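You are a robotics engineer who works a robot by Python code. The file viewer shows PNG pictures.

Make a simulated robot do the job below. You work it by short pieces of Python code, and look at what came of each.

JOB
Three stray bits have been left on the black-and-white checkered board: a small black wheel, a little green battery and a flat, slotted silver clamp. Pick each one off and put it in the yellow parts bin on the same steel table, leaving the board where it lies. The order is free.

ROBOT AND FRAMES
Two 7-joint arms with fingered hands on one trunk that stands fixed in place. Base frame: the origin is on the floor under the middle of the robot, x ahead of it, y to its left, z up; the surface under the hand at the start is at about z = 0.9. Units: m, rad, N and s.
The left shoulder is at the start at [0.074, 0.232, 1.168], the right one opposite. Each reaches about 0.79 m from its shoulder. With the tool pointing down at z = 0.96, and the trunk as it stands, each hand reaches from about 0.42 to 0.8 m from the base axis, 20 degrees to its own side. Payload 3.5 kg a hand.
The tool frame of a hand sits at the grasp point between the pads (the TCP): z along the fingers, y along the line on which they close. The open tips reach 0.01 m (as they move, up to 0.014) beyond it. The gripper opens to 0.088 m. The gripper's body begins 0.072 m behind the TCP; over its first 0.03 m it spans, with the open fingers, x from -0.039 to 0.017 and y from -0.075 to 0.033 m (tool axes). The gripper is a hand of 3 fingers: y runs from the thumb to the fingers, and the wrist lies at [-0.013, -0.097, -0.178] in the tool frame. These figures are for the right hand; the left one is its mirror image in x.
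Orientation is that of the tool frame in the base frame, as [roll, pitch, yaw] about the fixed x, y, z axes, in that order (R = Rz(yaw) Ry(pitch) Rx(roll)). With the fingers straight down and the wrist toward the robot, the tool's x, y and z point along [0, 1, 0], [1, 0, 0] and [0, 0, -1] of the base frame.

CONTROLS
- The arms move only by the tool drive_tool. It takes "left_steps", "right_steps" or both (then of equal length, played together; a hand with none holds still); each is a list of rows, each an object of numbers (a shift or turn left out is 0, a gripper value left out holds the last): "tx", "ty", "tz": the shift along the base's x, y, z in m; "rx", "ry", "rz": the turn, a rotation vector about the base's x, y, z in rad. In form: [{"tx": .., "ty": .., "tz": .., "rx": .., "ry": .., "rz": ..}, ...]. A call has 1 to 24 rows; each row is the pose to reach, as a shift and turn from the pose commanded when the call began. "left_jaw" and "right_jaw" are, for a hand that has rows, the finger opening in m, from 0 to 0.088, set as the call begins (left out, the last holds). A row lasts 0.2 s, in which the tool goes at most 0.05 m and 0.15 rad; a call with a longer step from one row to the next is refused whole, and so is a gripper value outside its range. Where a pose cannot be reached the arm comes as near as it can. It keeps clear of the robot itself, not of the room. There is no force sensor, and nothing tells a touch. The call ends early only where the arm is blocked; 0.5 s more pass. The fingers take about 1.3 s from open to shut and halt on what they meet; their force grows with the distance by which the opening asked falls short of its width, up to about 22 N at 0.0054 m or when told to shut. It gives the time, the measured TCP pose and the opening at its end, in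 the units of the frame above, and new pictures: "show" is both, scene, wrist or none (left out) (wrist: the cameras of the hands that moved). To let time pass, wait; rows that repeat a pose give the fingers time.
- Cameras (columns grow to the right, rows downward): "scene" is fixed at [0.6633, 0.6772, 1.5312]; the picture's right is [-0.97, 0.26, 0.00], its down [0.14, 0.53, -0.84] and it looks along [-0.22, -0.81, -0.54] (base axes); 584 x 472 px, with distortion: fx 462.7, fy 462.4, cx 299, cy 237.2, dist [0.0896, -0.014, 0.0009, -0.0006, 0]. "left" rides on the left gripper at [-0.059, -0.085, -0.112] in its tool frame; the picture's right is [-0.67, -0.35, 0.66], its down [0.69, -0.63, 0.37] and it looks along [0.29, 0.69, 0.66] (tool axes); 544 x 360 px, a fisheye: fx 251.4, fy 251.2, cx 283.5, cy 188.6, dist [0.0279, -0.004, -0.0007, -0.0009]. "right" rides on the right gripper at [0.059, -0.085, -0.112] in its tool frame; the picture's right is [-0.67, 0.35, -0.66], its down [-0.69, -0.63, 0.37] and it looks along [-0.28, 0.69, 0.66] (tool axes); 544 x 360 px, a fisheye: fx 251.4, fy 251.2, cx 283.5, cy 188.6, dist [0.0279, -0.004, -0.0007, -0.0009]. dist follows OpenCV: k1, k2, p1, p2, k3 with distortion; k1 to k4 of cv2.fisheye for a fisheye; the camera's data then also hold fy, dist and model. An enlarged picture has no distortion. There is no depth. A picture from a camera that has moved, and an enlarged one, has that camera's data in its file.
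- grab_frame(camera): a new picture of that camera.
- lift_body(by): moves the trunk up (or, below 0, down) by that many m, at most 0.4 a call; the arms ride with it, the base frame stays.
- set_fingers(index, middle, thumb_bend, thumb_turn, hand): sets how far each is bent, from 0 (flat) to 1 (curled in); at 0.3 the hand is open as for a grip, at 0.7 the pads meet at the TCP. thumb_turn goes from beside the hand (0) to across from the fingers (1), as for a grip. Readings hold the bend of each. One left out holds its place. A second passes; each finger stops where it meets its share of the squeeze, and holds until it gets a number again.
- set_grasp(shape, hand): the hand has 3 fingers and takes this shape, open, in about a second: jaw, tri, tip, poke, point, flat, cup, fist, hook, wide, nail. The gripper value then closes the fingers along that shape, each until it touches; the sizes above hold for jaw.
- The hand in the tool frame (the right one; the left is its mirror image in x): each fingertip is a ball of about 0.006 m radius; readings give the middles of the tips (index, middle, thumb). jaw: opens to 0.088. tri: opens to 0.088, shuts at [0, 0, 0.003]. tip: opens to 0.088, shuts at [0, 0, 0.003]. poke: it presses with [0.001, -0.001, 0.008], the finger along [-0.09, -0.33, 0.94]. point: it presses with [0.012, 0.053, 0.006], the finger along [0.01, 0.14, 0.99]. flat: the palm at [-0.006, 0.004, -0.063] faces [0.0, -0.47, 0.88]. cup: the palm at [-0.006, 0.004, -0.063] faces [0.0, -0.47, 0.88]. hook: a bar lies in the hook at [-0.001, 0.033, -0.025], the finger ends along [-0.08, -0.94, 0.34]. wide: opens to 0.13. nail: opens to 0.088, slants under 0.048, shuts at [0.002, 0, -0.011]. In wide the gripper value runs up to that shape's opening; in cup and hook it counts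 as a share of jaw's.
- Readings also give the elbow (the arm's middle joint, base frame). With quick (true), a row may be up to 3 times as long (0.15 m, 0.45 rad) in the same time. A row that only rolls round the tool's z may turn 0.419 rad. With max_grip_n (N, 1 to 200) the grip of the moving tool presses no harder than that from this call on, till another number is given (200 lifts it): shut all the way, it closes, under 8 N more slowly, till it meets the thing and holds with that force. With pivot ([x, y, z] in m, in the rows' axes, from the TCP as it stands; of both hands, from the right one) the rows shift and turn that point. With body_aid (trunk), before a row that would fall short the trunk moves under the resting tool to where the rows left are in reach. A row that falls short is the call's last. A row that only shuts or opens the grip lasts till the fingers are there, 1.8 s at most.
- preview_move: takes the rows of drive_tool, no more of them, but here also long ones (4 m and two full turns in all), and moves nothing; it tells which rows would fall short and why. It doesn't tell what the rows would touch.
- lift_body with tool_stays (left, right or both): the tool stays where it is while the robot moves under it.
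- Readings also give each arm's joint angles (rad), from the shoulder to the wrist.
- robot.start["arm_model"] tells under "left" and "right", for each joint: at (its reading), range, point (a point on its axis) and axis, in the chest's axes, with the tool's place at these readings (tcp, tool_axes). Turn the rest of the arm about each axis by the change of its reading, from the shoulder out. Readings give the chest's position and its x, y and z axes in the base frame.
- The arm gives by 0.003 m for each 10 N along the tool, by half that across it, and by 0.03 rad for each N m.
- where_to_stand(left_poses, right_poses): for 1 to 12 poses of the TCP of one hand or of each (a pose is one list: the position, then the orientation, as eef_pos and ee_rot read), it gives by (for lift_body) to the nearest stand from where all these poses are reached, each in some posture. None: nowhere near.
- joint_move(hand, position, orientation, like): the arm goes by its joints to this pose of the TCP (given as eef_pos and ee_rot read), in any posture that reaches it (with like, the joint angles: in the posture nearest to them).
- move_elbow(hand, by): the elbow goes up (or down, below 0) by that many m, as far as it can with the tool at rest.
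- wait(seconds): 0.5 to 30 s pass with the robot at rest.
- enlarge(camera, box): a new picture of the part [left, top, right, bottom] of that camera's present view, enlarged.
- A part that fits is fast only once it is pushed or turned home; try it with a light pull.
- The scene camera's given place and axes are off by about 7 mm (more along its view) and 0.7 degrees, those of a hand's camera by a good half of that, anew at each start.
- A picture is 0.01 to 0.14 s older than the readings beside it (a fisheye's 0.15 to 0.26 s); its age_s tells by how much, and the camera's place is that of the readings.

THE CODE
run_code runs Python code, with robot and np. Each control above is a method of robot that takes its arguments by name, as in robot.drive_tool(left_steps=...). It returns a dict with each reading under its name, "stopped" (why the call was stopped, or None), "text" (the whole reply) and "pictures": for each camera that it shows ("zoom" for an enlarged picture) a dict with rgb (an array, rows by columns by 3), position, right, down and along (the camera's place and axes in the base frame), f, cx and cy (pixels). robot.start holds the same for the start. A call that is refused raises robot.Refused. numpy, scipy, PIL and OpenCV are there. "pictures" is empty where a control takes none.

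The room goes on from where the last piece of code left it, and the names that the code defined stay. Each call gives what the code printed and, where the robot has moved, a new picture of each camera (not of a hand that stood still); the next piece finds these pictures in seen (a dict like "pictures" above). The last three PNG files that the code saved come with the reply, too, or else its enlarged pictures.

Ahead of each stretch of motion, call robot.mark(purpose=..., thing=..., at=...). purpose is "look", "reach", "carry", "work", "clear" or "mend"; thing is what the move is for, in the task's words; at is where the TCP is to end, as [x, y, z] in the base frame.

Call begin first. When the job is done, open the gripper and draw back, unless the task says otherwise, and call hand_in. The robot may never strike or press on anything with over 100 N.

Request:
begin()

```text
The code runs in /workdir/runs/start0.
t: 0.0
left_eef_pos: [0.3723, 0.2588, 1.2838]
left_ee_rot: [-3.141, 0.003, 1.57]
left_opening: 0.0875
left_shape: jaw
left_bend: [0.3, 0.3, 0.3, 0.97]
left_fingertips: [[-0.0048, 0.0494, 0.0011], [0.0089, 0.0495, 0.0034], [0.0005, -0.0498, 0.0009]]
left_joint angles: [1.993, 1.593, -0.808, 2.037, 2.653, -2.295, 1.826]
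left_elbow: [0.1764, 0.4858, 1.2966]
right_eef_pos: [0.5017, -0.1855, 1.2692]
right_ee_rot: [-3.139, 0.0, 1.571]
right_opening: 0.0875
right_shape: jaw
right_bend: [0.3, 0.3, 0.3, 0.97]
right_fingertips: [[0.0051, 0.0489, 0.0021], [-0.0095, 0.0507, 0.0029], [-0.0001, -0.05, 0.0014]]
right_joint angles: [2.185, 1.25, -1.272, 1.691, -2.133, 1.929, -2.819]
right_elbow: [0.2572, -0.4151, 1.3316]
trunk travel left (down, up): [-0.225, 0.23]
chest position: [0.0144, 0.0012, 1.1479]
chest axes: [[0.9898, -0.0002, -0.1424], [0.0002, 1.0, -0.0003], [0.1424, 0.0003, 0.9898]]
at 0 s; pictures: scene, right, left
```

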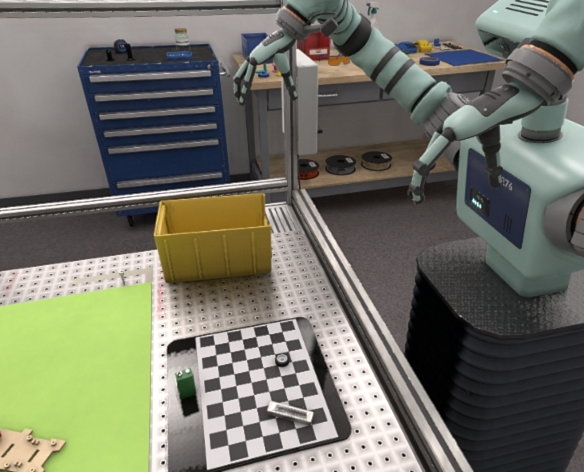

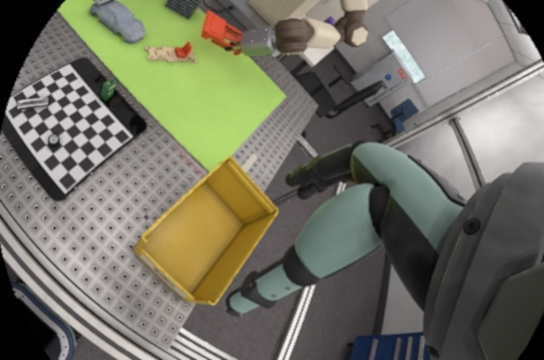

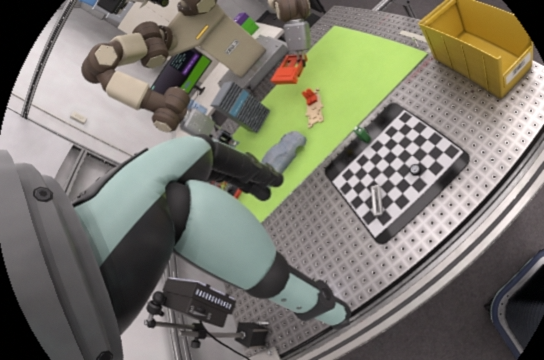

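```python
import numpy as np, cv2
from PIL import Image
print(robot.start.keys())
for k,v in robot.start['pictures'].items():
    print(k, {a:(b if a!='rgb' else b.shape) for a,b in v.items()})
print(robot.start['arm_model'])
z1=robot.enlarge(camera='scene', box=[150,300,370,472])
print(z1['text']); print({a:(b if a!='rgb' else b.shape) for a,b in z1['pictures']['zoom'].items()})
z2=robot.enlarge(camera='left', box=[315,90,485,250])
z3=robot.enlarge(camera='right', box=[0,50,160,205])
```

```text
dict_keys(['stopped', 'text', 't', 'left_eef_pos', 'left_ee_rot', 'left_opening', 'left_shape', 'left_bend', 'left_fingertips', 'left_joint angles', 'left_elbow', 'right_eef_pos', 'right_ee_rot', 'right_opening', 'right_shape', 'right_bend', 'right_fingertips', 'right_joint angles', 'right_elbow', 'trunk travel left (down, up)', 'chest position', 'chest axes', 'pictures', 'arm_model'])
scene {'position': array([0.6633, 0.6772, 1.5312]), 'right': array([-0.9658,  0.2593,  0.    ]), 'down': array([ 0.141 ,  0.5252, -0.8392]), 'along': array([-0.2176, -0.8105, -0.5438]), 'f': 462.7, 'cx': 299.0, 'cy': 237.2, 'fy': 462.4, 'dist': array([ 0.0896, -0.014 ,  0.0009, -0.0006,  0.    ]), 'model': 'radial', 'age_s': 0.023, 'rgb': (472, 584, 3)}
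right {'position': array([ 0.4154, -0.1268,  1.3811]), 'right': array([ 0.3501, -0.6701,  0.6545]), 'down': array([-0.6304, -0.6854, -0.3646]), 'along': array([ 0.6928, -0.285 , -0.6623]), 'f': 251.4, 'cx': 283.5, 'cy': 188.6, 'fy': 251.2, 'dist': array([ 0.0279, -0.004 , -0.0007, -0.0009]), 'model': 'fisheye', 'age_s': 0.231, 'rgb': (360, 544, 3)}
left {'position': array([0.2853, 0.1996, 1.3969]), 'right': array([-0.3481, -0.6719, -0.6537]), 'down': array([-0.6303,  0.6839, -0.3675]), 'along': array([ 0.694 ,  0.2842, -0.6615]), 'f': 251.4, 'cx': 283.5, 'cy': 188.6, 'fy': 251.2, 'dist': array([ 0.0279, -0.004 , -0.0007, -0.0009]), 'model': 'fisheye', 'age_s': 0.207, 'rgb': (360, 544, 3)}
{'left': {'at': [1.99247, 1.59296, -0.80756, 2.03593, 2.65307, -2.29493, 1.82527], 'range': [[-1.15192, 2.96706], [-0.40143, 2.56563], [-2.56563, 2.56563], [0.03491, 2.51327], [-2.86234, 2.86234], [-2.86234, 2.86234], [-3.00197, 3.00197]], 'point': [[0.0368, 0.1726, 0.0009], [0.0549, 0.2317, 0.0278], [0.0774, 0.3117, 0.0633], [0.14, 0.4851, 0.1696], [0.1692, 0.428, 0.2409], [0.2081, 0.2709, 0.3486], [0.2472, 0.2708, 0.3099]], 'axis': [[0.0008, -0.9552, -0.2958], [-0.4117, -0.2699, 0.8704], [-0.2492, -0.8854, -0.3924], [0.9034, -0.0666, -0.4235], [-0.2, 0.8084, -0.5537], [-0.9449, 0.2175, -0.2445], [-0.7111, 0.0006, 0.7031]], 'slides': [False, False, False, False, False, False, False], 'tcp': [0.3297, 0.258, 0.1866], 'tool_axes': [[-0.0003, 1.0, -0.0011], [0.9895, 0.0004, 0.1448], [0.1448, -0.0011, -0.9895]]}, 'right': {'at': [2.18602, 1.24896, -1.27165, 1.69122, -2.13314, 1.92772, -2.81871], 'range': [[-1.15192, 2.96706], [-0.40143, 2.56563], [-2.56563, 2.56563], [0.03491, 2.51327], [-2.86234, 2.86234], [-2.86234, 2.86234], [-3.00197, 3.00197]], 'point': [[0.0368, -0.1734, 0.0008], [0.053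, -0.2315, 0.0308], [0.0958, -0.2927, 0.0817], [0.2092, -0.4142, 0.2145], [0.2612, -0.3569, 0.2711], [0.3394, -0.1992, 0.3536], [0.3785, -0.1991, 0.3149]], 'axis': [[-0.0007, -0.9554, 0.2952], [0.5792, -0.2411, -0.7787], [0.4742, -0.6773, 0.5624], [-0.7489, 0.0255, 0.6622], [0.4025, 0.8113, 0.4241], [0.1615, 0.8219, -0.5462], [0.7101, 0.0011, -0.7041]], 'slides': [False, False, False, False, False, False, False], 'tcp': [0.4608, -0.1863, 0.1915], 'tool_axes': [[-0.0003, 1.0, 0.0012], [0.9897, 0.0001, 0.1434], [0.1434, 0.0013, -0.9897]]}}
2.68 times; it has an f, cx and cy of its own
{'position': array([0.6633, 0.6772, 1.5312]), 'right': array([-0.9658,  0.2593,  0.    ]), 'down': array([ 0.141 ,  0.5252, -0.8392]), 'along': array([-0.2176, -0.8105, -0.5438]), 'f': 1239.4, 'cx': 394.5, 'cy': -153.4, 'age_s': 0.023, 'rgb': (475, 584, 3)}
at 0 s; pictures: 002_zoom.png, 003_zoom.png, 004_zoom.png
```

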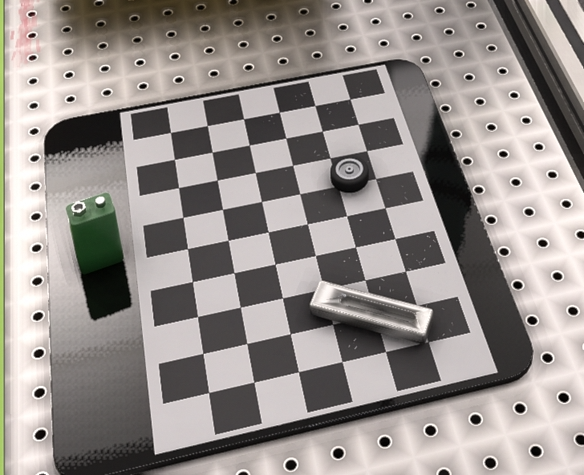

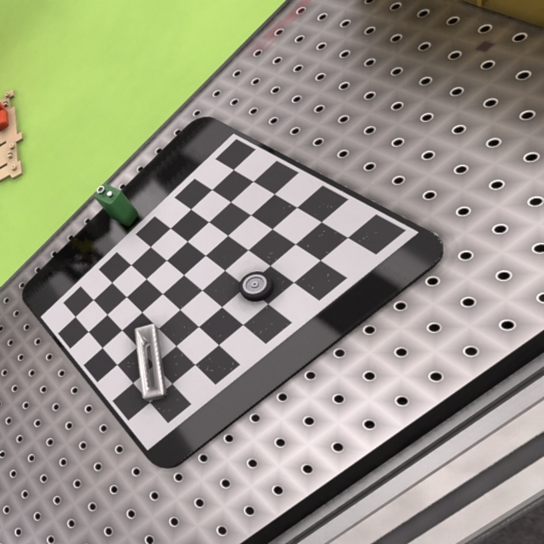

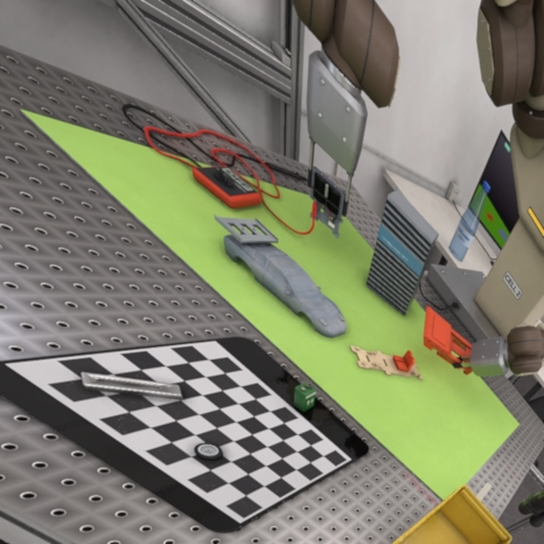

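```python
def show(name, p, scale=1):
    im=p['rgb']
    if scale!=1: im=cv2.resize(im,None,fx=scale,fy=scale,interpolation=cv2.INTER_CUBIC)
    Image.fromarray(im).save(name)
def ray(p,u,v):
    x=(u-p['cx'])/p['f']; y=(v-p['cy'])/p.get('fy',p['f'])
    m=p.get('model')
    if m=='fisheye':
        td=np.hypot(x,y); t=td; k=p['dist']
        for _ in range(20):
            t=td/(1+k[0]*t**2+k[1]*t**4+k[2]*t**6+k[3]*t**8)
        s=np.sin(t)/max(td,1e-9); d=np.array([x*s,y*s,np.cos(t)])
    elif m=='radial':
        K=np.array([[p['f'],0,p['cx']],[0,p['fy'],p['cy']],[0,0,1]])
        xy=cv2.undistortPoints(np.array([[[u,v]]],float),K,p['dist'])[0,0]; d=np.array([xy[0],xy[1],1])
    else: d=np.array([x,y,1])
    w=d[0]*p['right']+d[1]*p['down']+d[2]*p['along']
    return np.array(p['position']), w/np.linalg.norm(w)
def proj(p,X):
    d=np.array(X)-p['position']; c=np.array([d@p['right'],d@p['down'],d@p['along']])
    m=p.get('model')
    if m=='fisheye':
        r=np.hypot(c[0],c[1]); t=np.arctan2(r,c[2]); k=p['dist']; td=t*(1+k[0]*t**2+k[1]*t**4+k[2]*t**6+k[3]*t**8)
        x,y=c[0]/r*td,c[1]/r*td
    else:
        x,y=c[0]/c[2],c[1]/c[2]
        if m=='radial':
            k=p['dist']; r2=x*x+y*y; s=1+k[0]*r2+k[1]*r2*r2+k[4]*r2**3
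            x,y=x*s+2*k[2]*x*y+k[3]*(r2+2*x*x), y*s+k[2]*(r2+2*y*y)+2*k[3]*x*y
    return np.array([p['cx']+p['f']*x,p['cy']+p.get('fy',p['f'])*y])
def onz(p,u,v,z):
    o,d=ray(p,u,v); return o+d*(z-o[2])/d[2]
def tri(obs):
    A=np.zeros((3,3));b=np.zeros(3);R=[ray(*o) for o in obs]
    for o,d in R:
        M=np.eye(3)-np.outer(d,d);A+=M;b+=M@o
    X=np.linalg.solve(A,b)
    return X,[float(np.linalg.norm(np.cross(X-o,d))) for o,d in R]
S1=z1['pictures']['zoom'];L1=z2['pictures']['zoom'];R1=z3['pictures']['zoom']
for P in (L1,R1): print({a:(b if a!='rgb' else b.shape) for a,b in P.items()})
print('wheel',tri([(S1,349,169),(L1,255,284),(R1,208,450)]))
print('batt',tri([(S1,90,204),(L1,105,191),(R1,309,397)]))
print('clamp',tri([(S1,371,308),(L1,150,361),(R1,132,383)]))
za=robot.enlarge(camera='scene', box=[150,350,230,430])['pictures']['zoom']
zb=robot.enlarge(camera='scene', box=[245,340,335,430])['pictures']['zoom']
zc=robot.enlarge(camera='scene', box=[140,170,300,300])['pictures']['zoom']
```

```text
{'position': array([0.2853, 0.1996, 1.3969]), 'right': array([-0.3481, -0.6719, -0.6537]), 'down': array([-0.6303,  0.6839, -0.3675]), 'along': array([ 0.694 ,  0.2842, -0.6615]), 'f': 571.2, 'cx': -72.1, 'cy': 332.6, 'age_s': 0.207, 'rgb': (544, 544, 3)}
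{'position': array([ 0.4154, -0.1268,  1.3811]), 'right': array([ 0.3501, -0.6701,  0.6545]), 'down': array([-0.6304, -0.6854, -0.3646]), 'along': array([ 0.6928, -0.285 , -0.6623]), 'f': 240.8, 'cx': 516.3, 'cy': 516.3, 'age_s': 0.231, 'rgb': (544, 544, 3)}
wheel (array([0.54897432, 0.12491045, 0.91739037]), [0.003289888109942433, 0.0021036383887441724, 0.004726905339606115])
batt (array([0.71056222, 0.14104087, 0.94747664]), [0.0025216508685099713, 0.0063679411490483, 0.005160150917929234])
clamp (array([0.55974869, 0.23064131, 0.91628263]), [0.0022548399069518394, 0.003158731926347276, 0.004664318273945607])
at 0 s; pictures: 005_zoom.png, 006_zoom.png, 007_zoom.png
```

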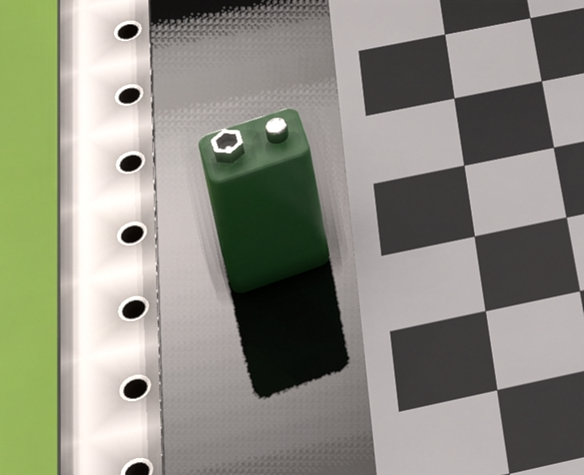

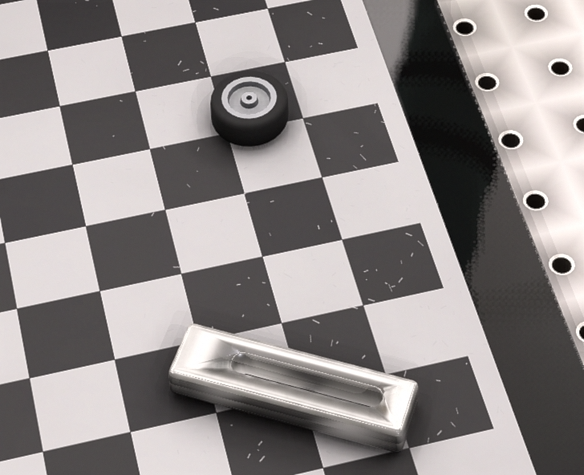

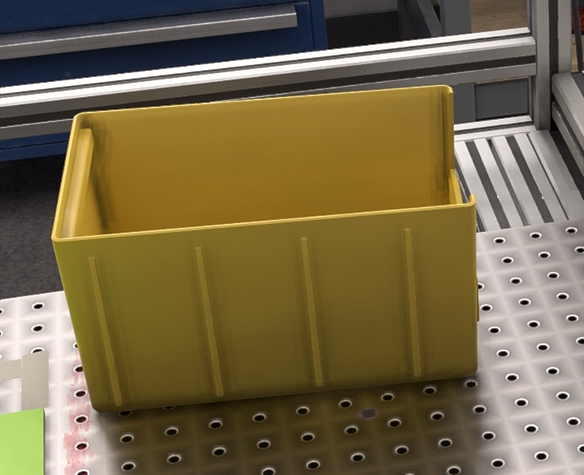

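```python
def corners(P,init4,win=4):
    # init4: pixel of inner corners (1,1),(6,1),(6,9),(1,9)
    H=cv2.getPerspectiveTransform(np.float32([[1,1],[6,1],[6,9],[1,9]]),np.float32(init4))
    ij=np.float32([[i,j] for j in range(1,10) for i in range(1,7)])
    g=cv2.cvtColor(P['rgb'],cv2.COLOR_RGB2GRAY)
    for it in range(3):
        uv=cv2.perspectiveTransform(ij[None],H)[0]
        r=cv2.cornerSubPix(g,uv.reshape(-1,1,2).copy(),(win,win),(-1,-1),(3,50,0.001)).reshape(-1,2)
        H,m=cv2.findHomography(ij,r,cv2.RANSAC,1.0)
    m=m.ravel()>0
    e=np.linalg.norm(cv2.perspectiveTransform(ij[None],H)[0]-r,axis=1)
    print(m.sum(),e[m].mean())
    return ij[m],r[m],H
cS=corners(S1,[[171,133],[350,100],[435,345],[209,393]],5)
cL=corners(L1,[[256,156],[376,229],[143,399],[80,313]],4)
def draw(P,H,name):
    im=P['rgb'].copy(); im=cv2.resize(im,None,fx=2,fy=2)
    for j in range(0,11):
        for i in range(0,8):
            u,v=cv2.perspectiveTransform(np.float32([[[i,j]]]),H)[0,0]
            cv2.circle(im,(int(2*u+.5),int(2*v+.5)),3,(255,0,0),-1)
    Image.fromarray(im).save(name)
draw(S1,cS[2],'a.png');draw(L1,cL[2],'b.png')
show('c.png',R1,2)
```

```text
52 0.109159246
37 0.054910544
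at 0 s; pictures: a.png, b.png, c.png
```

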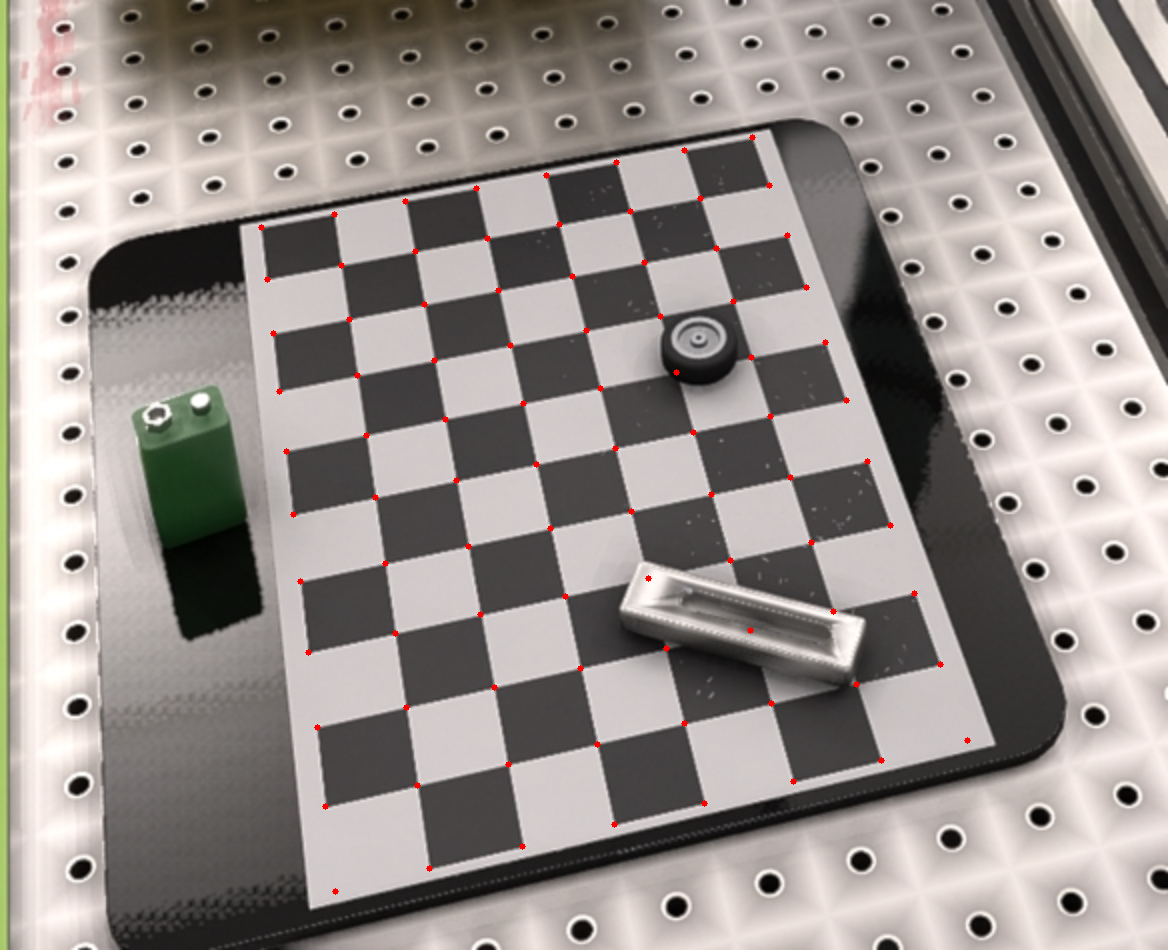

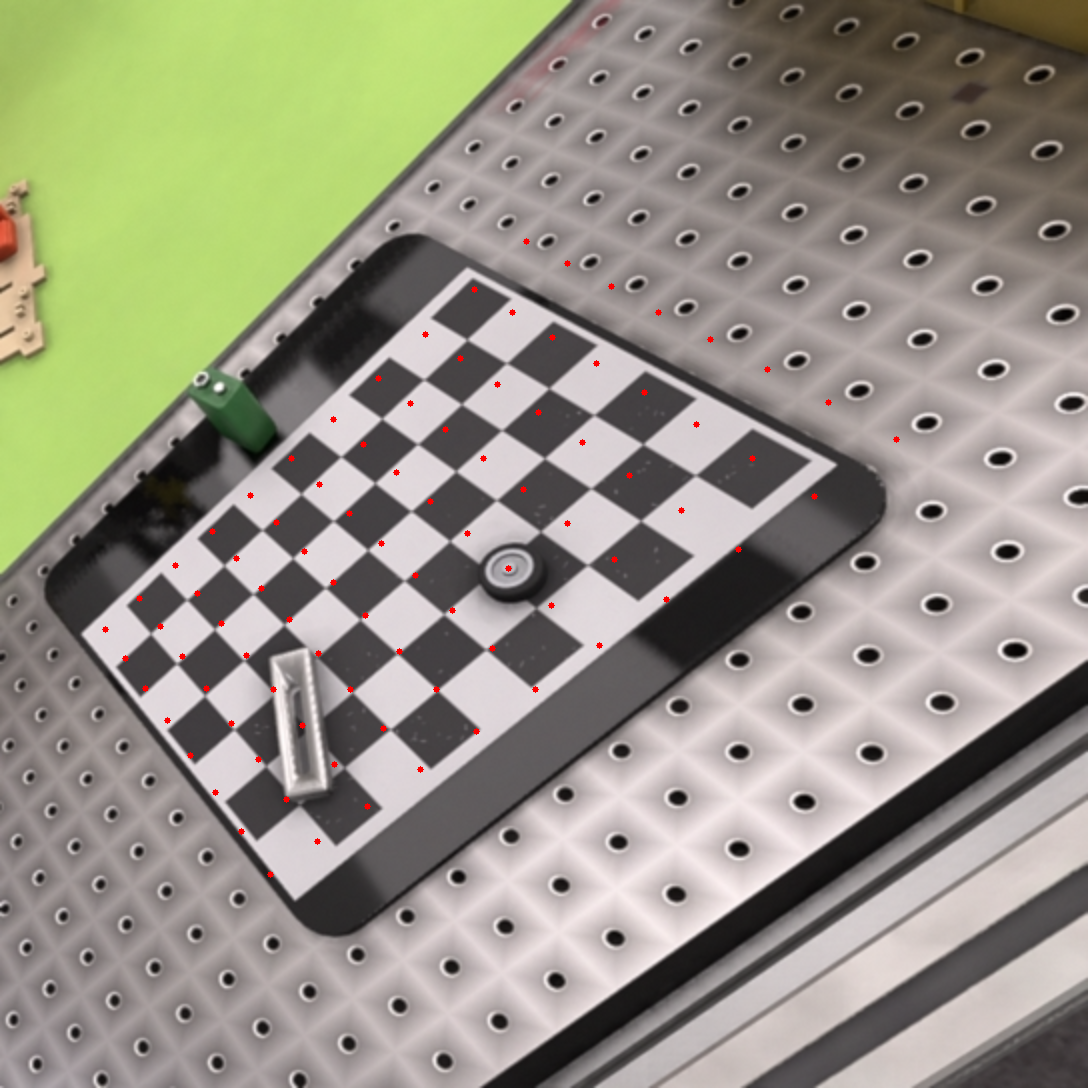

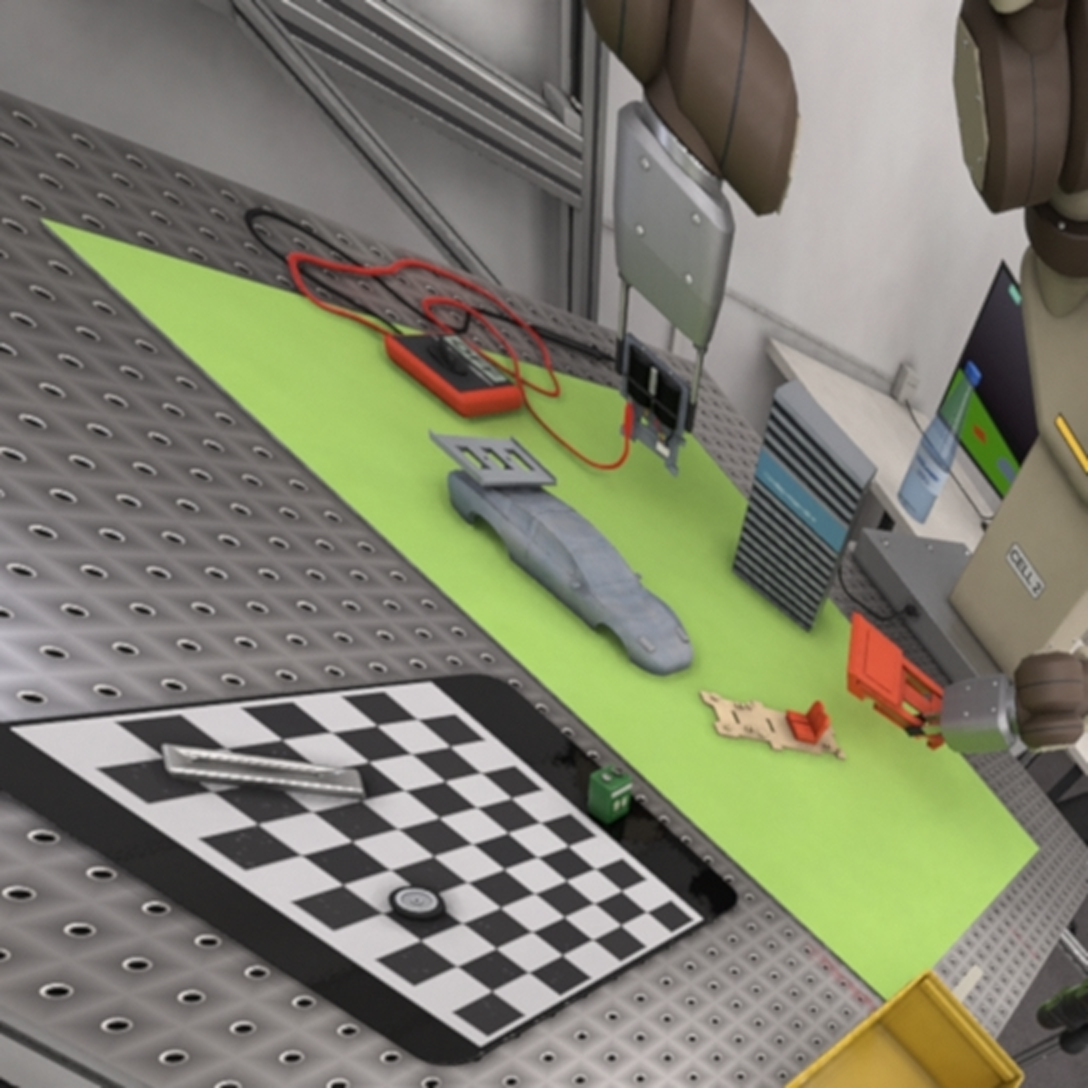

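```python
def cornersH(P,H,win=4,thr=1.0):
    ij=np.float32([[i,j] for j in range(1,10) for i in range(1,7)])
    g=cv2.cvtColor(P['rgb'],cv2.COLOR_RGB2GRAY)
    for it in range(3):
        uv=cv2.perspectiveTransform(ij[None],H)[0]
        r=cv2.cornerSubPix(g,uv.reshape(-1,1,2).copy(),(win,win),(-1,-1),(3,50,0.001)).reshape(-1,2)
        H,m=cv2.findHomography(ij,r,cv2.RANSAC,thr)
    e=np.linalg.norm(cv2.perspectiveTransform(ij[None],H)[0]-r,axis=1)
    m=e<0.5
    print(m.sum(),e[m].mean())
    return ij[m],r[m],H
o4=np.float32([[0,0],[7,0],[7,9],[0,9]])
cL=cornersH(L1,cv2.getPerspectiveTransform(o4,np.float32([[473,278],[812,461],[336,846],[127,603]])/2),5)
cR=cornersH(R1,cv2.getPerspectiveTransform(o4,np.float32([[690,917],[483,1034],[99,769],[458,712]])/2),4)
draw(L1,cL[2],'b.png');draw(R1,cR[2],'c.png')
from scipy.optimize import least_squares
from scipy.spatial.transform import Rotation as Rot
def corr(P,c):
    # c: shift (3) and turn (3) in the camera's own axes
    Q=dict(P); M=np.stack([P['right'],P['down'],P['along']],1)
    U,_,Vt=np.linalg.svd(M); M=U@Vt
    M2=M@Rot.from_rotvec(c[3:]).as_matrix()
    Q['position']=P['position']+M@c[:3]; Q['right'],Q['down'],Q['along']=M2.T
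    return Q
def bpt(b,ij):
    x0,y0,z0,th,s=b
    ei=np.array([-np.cos(th),-np.sin(th),0]); ej=np.array([-np.sin(th),np.cos(th),0])
    ij=np.atleast_2d(ij)
    return np.array([x0,y0,z0])+s*(ij[:,:1]*ei+ij[:,1:]*ej)
views=[('scene',S1,cS),('left',L1,cL),('right',R1,cR)]
def fit(views):
    cams=['scene','left','right']
    def res(x):
        r=[]
        for n,P,c in views:
            k=cams.index(n); Q=corr(P,x[5+6*k:11+6*k])
            X=bpt(x[:5],c[0])
            r+=list((np.array([proj(Q,p) for p in X])-c[1]).ravel()/0.4)
        for k in range(3):
            sc=1 if k==0 else 0.55
            r+=list(x[5+6*k:8+6*k]/(np.array([.004,.004,.006])*sc))+list(x[8+6*k:11+6*k]/(0.007*sc))
        return np.array(r)
    s=least_squares(res,np.r_[0.68,0.04,0.905,0,0.025,np.zeros(18)],x_scale=0.01)
    cov=np.linalg.inv(s.jac.T@s.jac)
    print('cost',s.cost,len(s.fun)); print('board',s.x[:5].round(4),np.sqrt(np.diag(cov))[:5].round(4))
    C={n:s.x[5+6*k:11+6*k] for k,n in enumerate(cams)}
    for n in C: print(n,C[n].round(4))
    return s.x[:5],C
B,C=fit(views)
```

```text
51 0.07407774
49 0.083507694
cost 13.451249269210987 322
board [0.6849 0.0308 0.9072 0.0023 0.0249] [0.0027 0.0018 0.0036 0.0024 0.0002]
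scene [ 0.002   0.0021  0.005  -0.0003 -0.0103 -0.0032]
left [-0.0009  0.0005  0.0067  0.0023  0.001  -0.0017]
right [ 0.0023  0.0012 -0.0047 -0.0032  0.0005 -0.0016]
at 0 s; pictures: b.png, c.png
```

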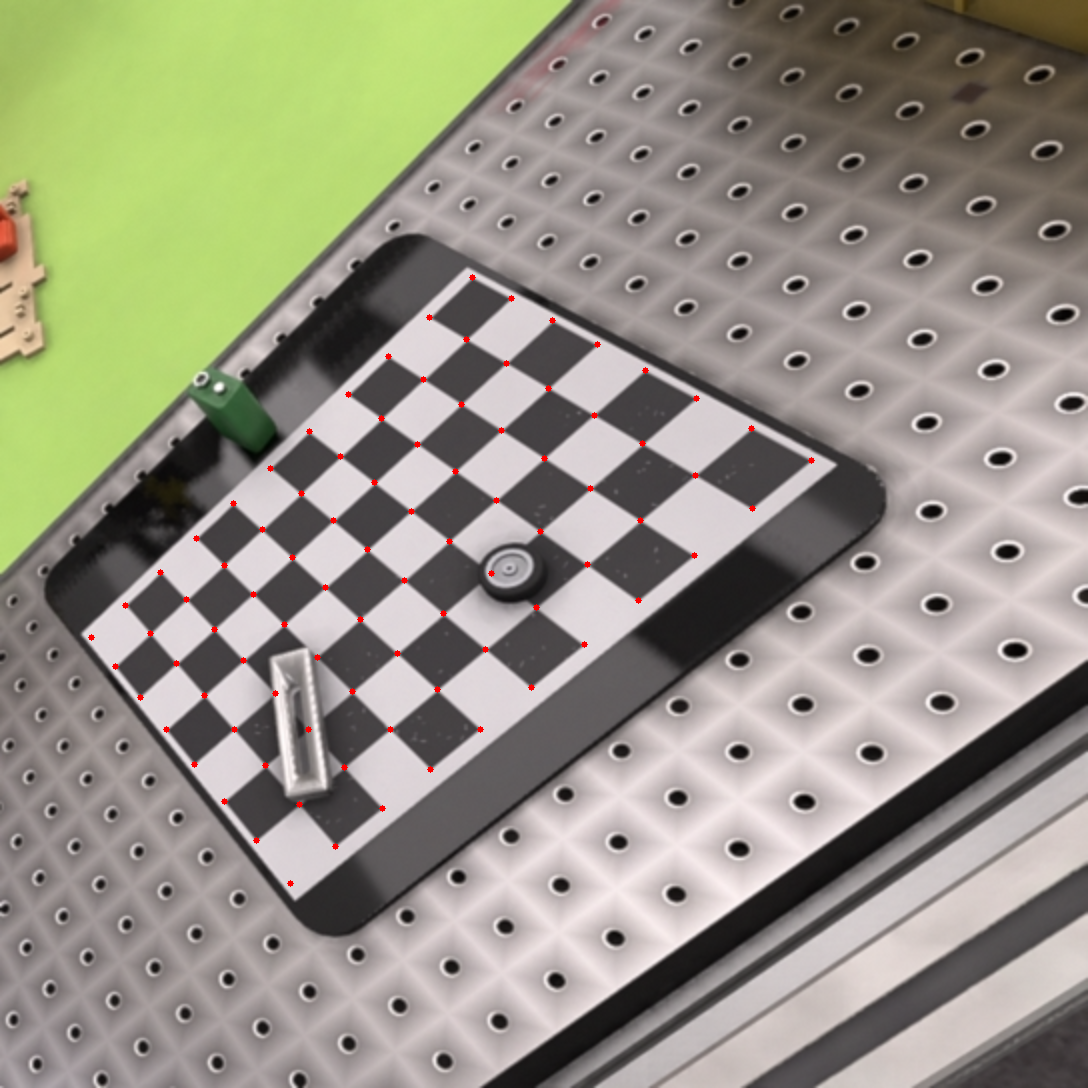

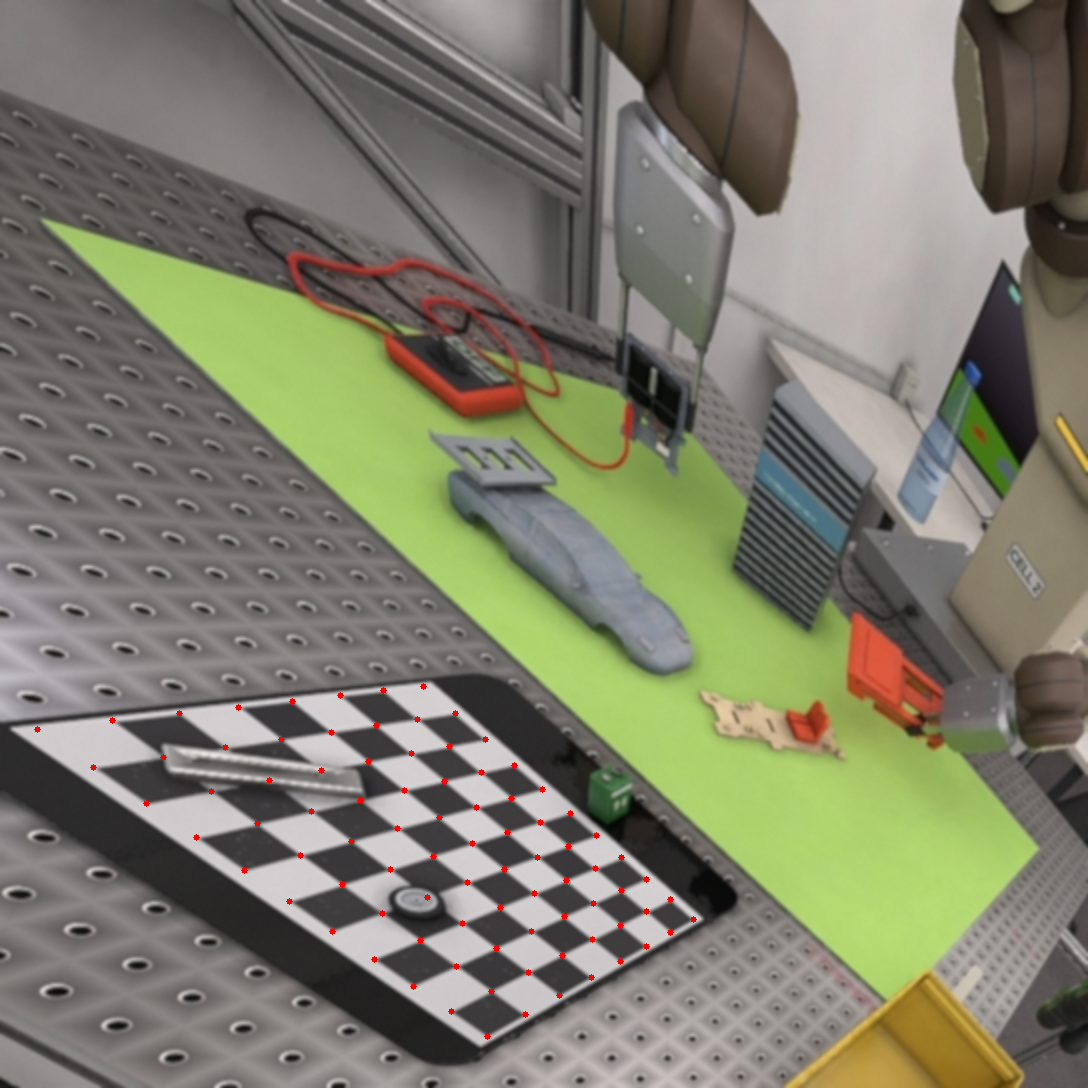

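```python
zd=robot.enlarge(camera='left', box=[345,115,385,155])['pictures']['zoom']
ze=robot.enlarge(camera='left', box=[360,155,430,225])['pictures']['zoom']
zf=robot.enlarge(camera='right', box=[125,145,290,315])['pictures']['zoom']
```

```text
at 0 s; pictures: 008_zoom.png, 009_zoom.png, 010_zoom.png
```

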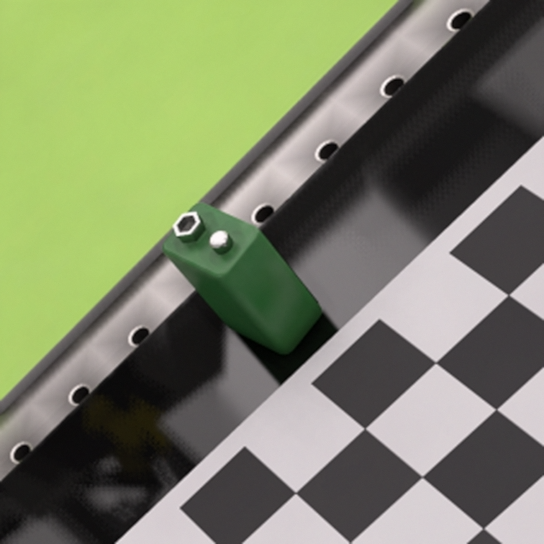

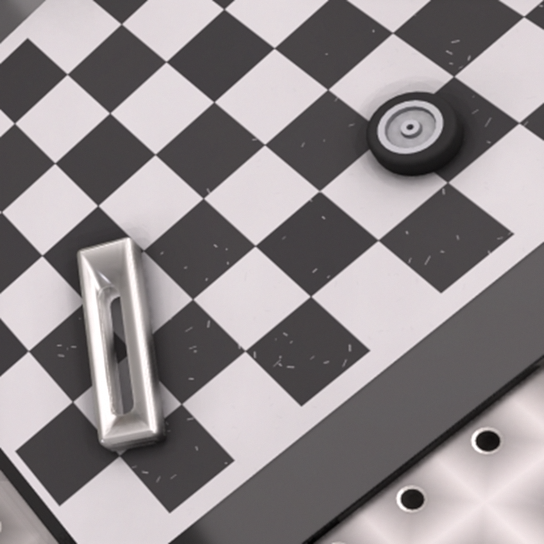

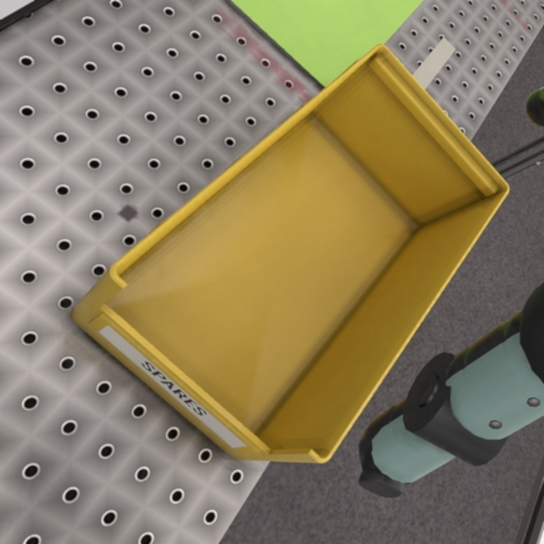

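```python
np.set_printoptions(precision=4,suppress=True)
def cc(n,P): return corr(P,C[n])
A,Bz,Cz=cc('scene',za),cc('scene',zb),cc('scene',zc)
D,E,F=cc('left',zd),cc('left',ze),cc('right',zf)
zb0=B[2]
print('wheel hub',tri([(Bz,249,98),(E,409.5,127)]))
print('batt term hex',tri([(A,227,143),(D,187,224)]))
print('batt term round',tri([(A,276,127),(D,220,239)]))
zt=0.952
print('batt top',[onz(A,u,v,zt) for u,v in [(197,136),(294,107),(308,150),(211,181)]])
print('batt bottom',[onz(A,u,v,zb0) for u,v in [(234,295),(330,262)]],[onz(D,u,v,zb0) for u,v in [(285,356),(323,312)]])
print('clamp corners')
for a,b in [((190,324),(131,237)),((170,372),(78,250)),((419,381),(163,432)),((402,434),(101,442))]:
    print(tri([(Bz,*a),(E,*b)]))
print('clamp bottom',[onz(Bz,u,v,zb0) for u,v in [(170,390),(402,452)]])
print('wheel edges',[onz(Bz,u,v,zb0+0.006) for u,v in [(211,110),(288,107)]], onz(Bz,250,146,zb0+0.002))
print('bin')
for a,b in [((53,239),(382,45)),((76,114),(509,188)),((451,86),(325,461)),((474,203),(112,270))]:
    print(tri([(Cz,*a),(F,*b)]))
print('bin foot',[onz(Cz,u,v,0.9) for u,v in [(97,412),(477,376)]])
```

```text
wheel hub (array([0.5513, 0.1258, 0.9161]), [6.087402010521962e-05, 6.087402010520359e-05])
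batt term hex (array([0.7184, 0.1492, 0.9542]), [5.9687666729278374e-05, 5.96876667290445e-05])
batt term round (array([0.7058, 0.1467, 0.9537]), [2.4047932162739303e-05, 2.404793216274361e-05])
batt top [array([0.7261, 0.1429, 0.952 ]), array([0.701 , 0.1394, 0.952 ]), array([0.6983, 0.1549, 0.952 ]), array([0.7231, 0.1588, 0.952 ])]
batt bottom [array([0.7235, 0.1588, 0.9072]), array([0.698 , 0.1544, 0.9072])] [array([0.6981, 0.1545, 0.9072]), array([0.7003, 0.1386, 0.9072])]
clamp corners
(array([0.5867, 0.2048, 0.9148]), [1.321517373751846e-05, 1.3215173737572954e-05])
(array([0.5957, 0.22  , 0.9157]), [0.00013130428537234834, 0.00013130428537232357])
(array([0.5274, 0.2396, 0.9141]), [0.00022226417945874597, 0.00022226417945888095])
(array([0.5371, 0.2559, 0.9156]), [0.0003877959377328975, 0.00038779593773290865])
clamp bottom [array([0.5959, 0.2197, 0.9072]), array([0.5367, 0.256 , 0.9072])]
wheel edges [array([0.5636, 0.1252, 0.9132]), array([0.5395, 0.1301, 0.9132])] [0.5541 0.1393 0.9092]
bin
(array([ 0.7457, -0.1538,  1.0248]), [0.0005387180193378437, 0.000538718019337656])
(array([ 0.7324, -0.2986,  1.0248]), [0.00037444370867414077, 0.00037444370867427006])
(array([ 0.5019, -0.2763,  1.0257]), [0.001289752838421725, 0.0012897528384218377])
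(array([ 0.5158, -0.1318,  1.0259]), [0.0007492543328687753, 0.000749254332868958])
bin foot [array([ 0.7417, -0.1584,  0.9   ]), array([ 0.5171, -0.1358,  0.9   ])]
at 0 s; pictures: none, as the robot has not moved
```

```python
def Rtool(yaw_deg,tilt_deg=0):
    # tool y along heading yaw; tilt>0 swings the fingers forward (toward +y of the tool)
    R0=np.array([[0,1,0],[1,0,0],[0,0,-1]],float).T
    return Rot.from_euler('z',yaw_deg,degrees=True)*Rot.from_euler('y',-tilt_deg,degrees=True)*Rot.from_matrix(R0)
def pose(p,R): return [float(a) for a in p]+[float(a) for a in R.as_euler('xyz')]
cur_p=np.array(robot.start['right_eef_pos']); cur_R=Rot.from_euler('xyz',robot.start['right_ee_rot'])
def row(p,R,p0=None,R0=None):
    p0=cur_p if p0 is None else p0; R0=cur_R if R0 is None else R0
    d=np.array(p)-p0; rv=(R*R0.inv()).as_rotvec()
    return dict(tx=float(d[0]),ty=float(d[1]),tz=float(d[2]),rx=float(rv[0]),ry=float(rv[1]),rz=float(rv[2]))
for yaw,tilt in [(9.5,0),(9.5,15),(99.5,0)]:
    R=Rtool(yaw,tilt)
    print(yaw,tilt,robot.preview_move(right_steps=[row([0.68,0.1,1.08],R),row([0.712,0.148,1.0],R),row([0.712,0.148,0.933],R)])['text'])
    print(robot.where_to_stand(right_poses=[pose([0.712,0.148,0.933],R),pose([0.712,0.148,1.0],R),pose([0.5617,0.23,0.92],Rtool(59)),pose([0.65,-0.23,0.93],Rtool(-5))])['text'])
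R=Rtool(59)
print(robot.preview_move(right_steps=[row([0.56,0.1,1.08],R),row([0.5617,0.23,1.0],R),row([0.5617,0.23,0.92],R)])['text'])
zg=robot.enlarge(camera='scene', box=[220,130,480,472])['pictures']['zoom']
zh=robot.enlarge(camera='left', box=[330,0,544,330])['pictures']['zoom']
```

```text
9.5 0 right hand would fall short: row 1, 2, 3 (row 1: joint 7 at its end (1 is at the shoulder); short by 0.015 m and 0.0 rad; no clear posture reaches the last pose from here; with body_aid the robot looks for a place from which the rows are in reach)
right fingertips at the last pose, as now bent (base frame): [[0.759, 0.161, 0.933], [0.762, 0.147, 0.932], [0.662, 0.139, 0.934]]
by: None
9.5 15 right hand would fall short: row 2, 3 (row 2: the arm is stretched; short by 0.032 m and 0.0 rad; the last pose is in reach with the trunk moved by -0.1 m; with body_aid the robot looks for a place from which the rows are in reach)
right fingertips at the last pose, as now bent (base frame): [[0.757, 0.16, 0.946], [0.761, 0.147, 0.945], [0.664, 0.14, 0.921]]
by: None
99.5 0 right hand would fall short: row 1, 2, 3 (row 1: joint 7 at its end (1 is at the shoulder); short by 0.285 m and 1.274 rad; no clear posture reaches the last pose from here; with body_aid the robot looks for a place from which the rows are in reach)
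right fingertips at the last pose, as now bent (base frame): [[0.698, 0.195, 0.933], [0.712, 0.198, 0.932], [0.719, 0.098, 0.934]]
by: None
right hand would fall short: row 1, 2, 3 (row 1: joint 7 at its end (1 is at the shoulder); short by 0.078 m and 0.227 rad; another posture of the arm reaches the last pose; with body_aid the robot looks for a place from which the rows are in reach)
right fingertips at the last pose, as now bent (base frame): [[0.582, 0.274, 0.92], [0.594, 0.268, 0.919], [0.535, 0.187, 0.921]]
at 0 s; pictures: scene, 018_zoom.png, 019_zoom.png
```

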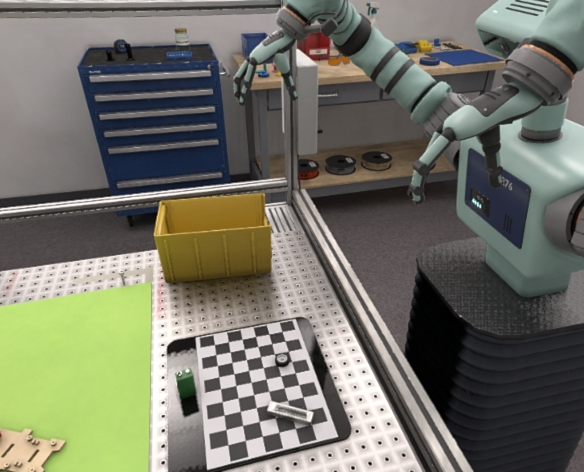

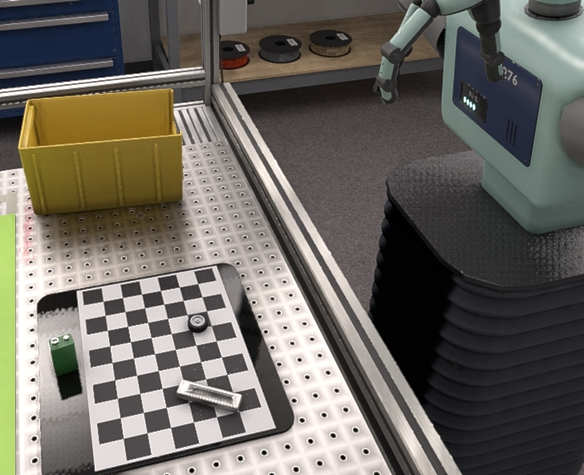

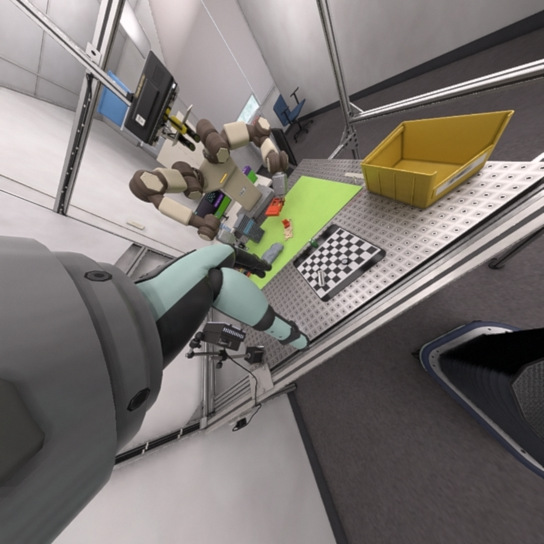

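```python
AM=robot.start['arm_model']
chest_p=np.array(robot.start['chest position']); chest_R=np.array(robot.start['chest axes']).T
def fk(hand,q,cp=None,cR=None):
    cp=chest_p if cp is None else cp; cR=chest_R if cR is None else cR
    m=AM[hand]; R=np.eye(3); t=np.zeros(3); pts=[]
    for k in range(7):
        a=np.array(m['axis'][k]); a=a/np.linalg.norm(a); p=np.array(m['point'][k])
        pts.append(cp+cR@(R@p+t))
        Rk=Rot.from_rotvec(a*(q[k]-m['at'][k])).as_matrix()
        t=t+R@(p-Rk@p); R=R@Rk
    return cp+cR@(R@np.array(m['tcp'])+t), cR@R@np.array(m['tool_axes']).T, np.array(pts)
for h in ('left','right'):
    p,R,pts=fk(h,AM[h]['at']); print(h,p,R.round(2),pts)
lp=np.array(robot.start['left_eef_pos']); lR=Rot.from_euler('xyz',robot.start['left_ee_rot'])
def pv(hand,ps,p0,R0):
    t=robot.preview_move(**{hand+'_steps':[row(p,R,p0,R0) for p,R in ps]})['text']
    return t.split('\n')[0]
for yaw,tilt in [(9.5,0),(9.5,15),(-80.5,0)]:
    R=Rtool(yaw,tilt)
    print('L batt',yaw,tilt,pv('left',[([0.68,0.16,1.08],R),([0.712,0.148,1.0],R),([0.712,0.148,0.933],R)],lp,lR))
for yaw in [0,-30,-60]:
    R=Rtool(yaw)
    print('L wheel',yaw,pv('left',[([0.55,0.126,1.0],R),([0.551,0.126,0.92],R)],lp,lR))
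for yaw in [59,-121]:
    R=Rtool(yaw)
    print('L clamp',yaw,pv('left',[([0.56,0.23,1.0],R),([0.56,0.23,0.92],R)],lp,lR))
for yaw in [-5,-30,-60,-95]:
    R=Rtool(yaw)
    print('L bin',yaw,pv('left',[([0.6,0.1,1.08],R),([0.62,-0.2,1.08],R),([0.62,-0.2,0.94],R)],lp,lR))
for yaw in [0,20,40]:
    R=Rtool(yaw)
    print('R wheel',yaw,pv('right',[([0.55,0.126,1.0],R),([0.551,0.126,0.92],R)],cur_p,cur_R))
for yaw in [-5,10]:
    R=Rtool(yaw)
    print('R bin',yaw,pv('right',[([0.65,-0.23,1.08],R),([0.65,-0.23,0.93],R)],cur_p,cur_R))
```

```text
left [0.3674 0.2592 1.2856] [[-0.  1.  0.]
 [ 1.  0. -0.]
 [-0.  0. -1.]] [[0.051  0.1738 1.1435]
 [0.0727 0.2329 1.1675]
 [0.1001 0.3129 1.1994]
 [0.1772 0.4863 1.2957]
 [0.2163 0.4292 1.3621]
 [0.2701 0.2722 1.4632]
 [0.3033 0.272  1.4194]]
right [ 0.4977 -0.1851  1.2719] [[ 0.  1.  0.]
 [ 1. -0.  0.]
 [ 0.  0. -1.]] [[ 0.0509 -0.1722  1.1435]
 [ 0.0712 -0.2303  1.1709]
 [ 0.1208 -0.2915  1.2152]
 [ 0.2519 -0.413   1.3305]
 [ 0.3115 -0.3557  1.3791]
 [ 0.4007 -0.198   1.4496]
 [ 0.4338 -0.1979  1.4057]]
L batt 9.5 0 every row is in reach
L batt 9.5 15 every row is in reach
L batt -80.5 0 left hand would fall short: row 1, 2, 3 (row 1: the arm is stretched; short by 0.016 m and 0.052 rad; the last pose is in reach with the trunk moved by -0.1 m; with body_aid the robot looks for a place from which the rows are in reach)
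L wheel 0 every row is in reach
L wheel -30 every row is in reach
L wheel -60 every row is in reach
L clamp 59 every row is in reach
L clamp -121 every row is in reach
L bin -5 left hand would fall short: row 2, 3 (row 2: the arm would meet the robot's body; short by 0.046 m and 0.0 rad; no clear posture reaches the last pose from here; it does with the tool turned by [-0.401, -0.332, 0.0] rad about the base axes; with body_aid the robot looks for a place from which the rows are in reach)
L bin -30 left hand would fall short: row 2, 3 (row 2: the arm would meet the robot's body; short by 0.025 m and 0.0 rad; the last pose is in reach with the trunk moved by -0.05 m; with body_aid the robot looks for a place from which the rows are in reach)
L bin -60 left hand would fall short: row 2, 3 (row 2: the arm is stretched; short by 0.046 m and 0.0 rad; the last pose is in reach with the trunk moved by -0.1 m; with body_aid the robot looks for a place from which the rows are in reach)
L bin -95 left hand would fall short: row 2, 3 (row 2: the arm is stretched; short by 0.159 m and 0.0 rad; no clear posture reaches the last pose from here; with body_aid the robot looks for a place from which the rows are in reach)
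R wheel 0 every row is in reach
R wheel 20 every row is in reach
R wheel 40 every row is in reach
R bin -5 every row is in reach
R bin 10 every row is in reach
at 0 s; pictures: scene
```

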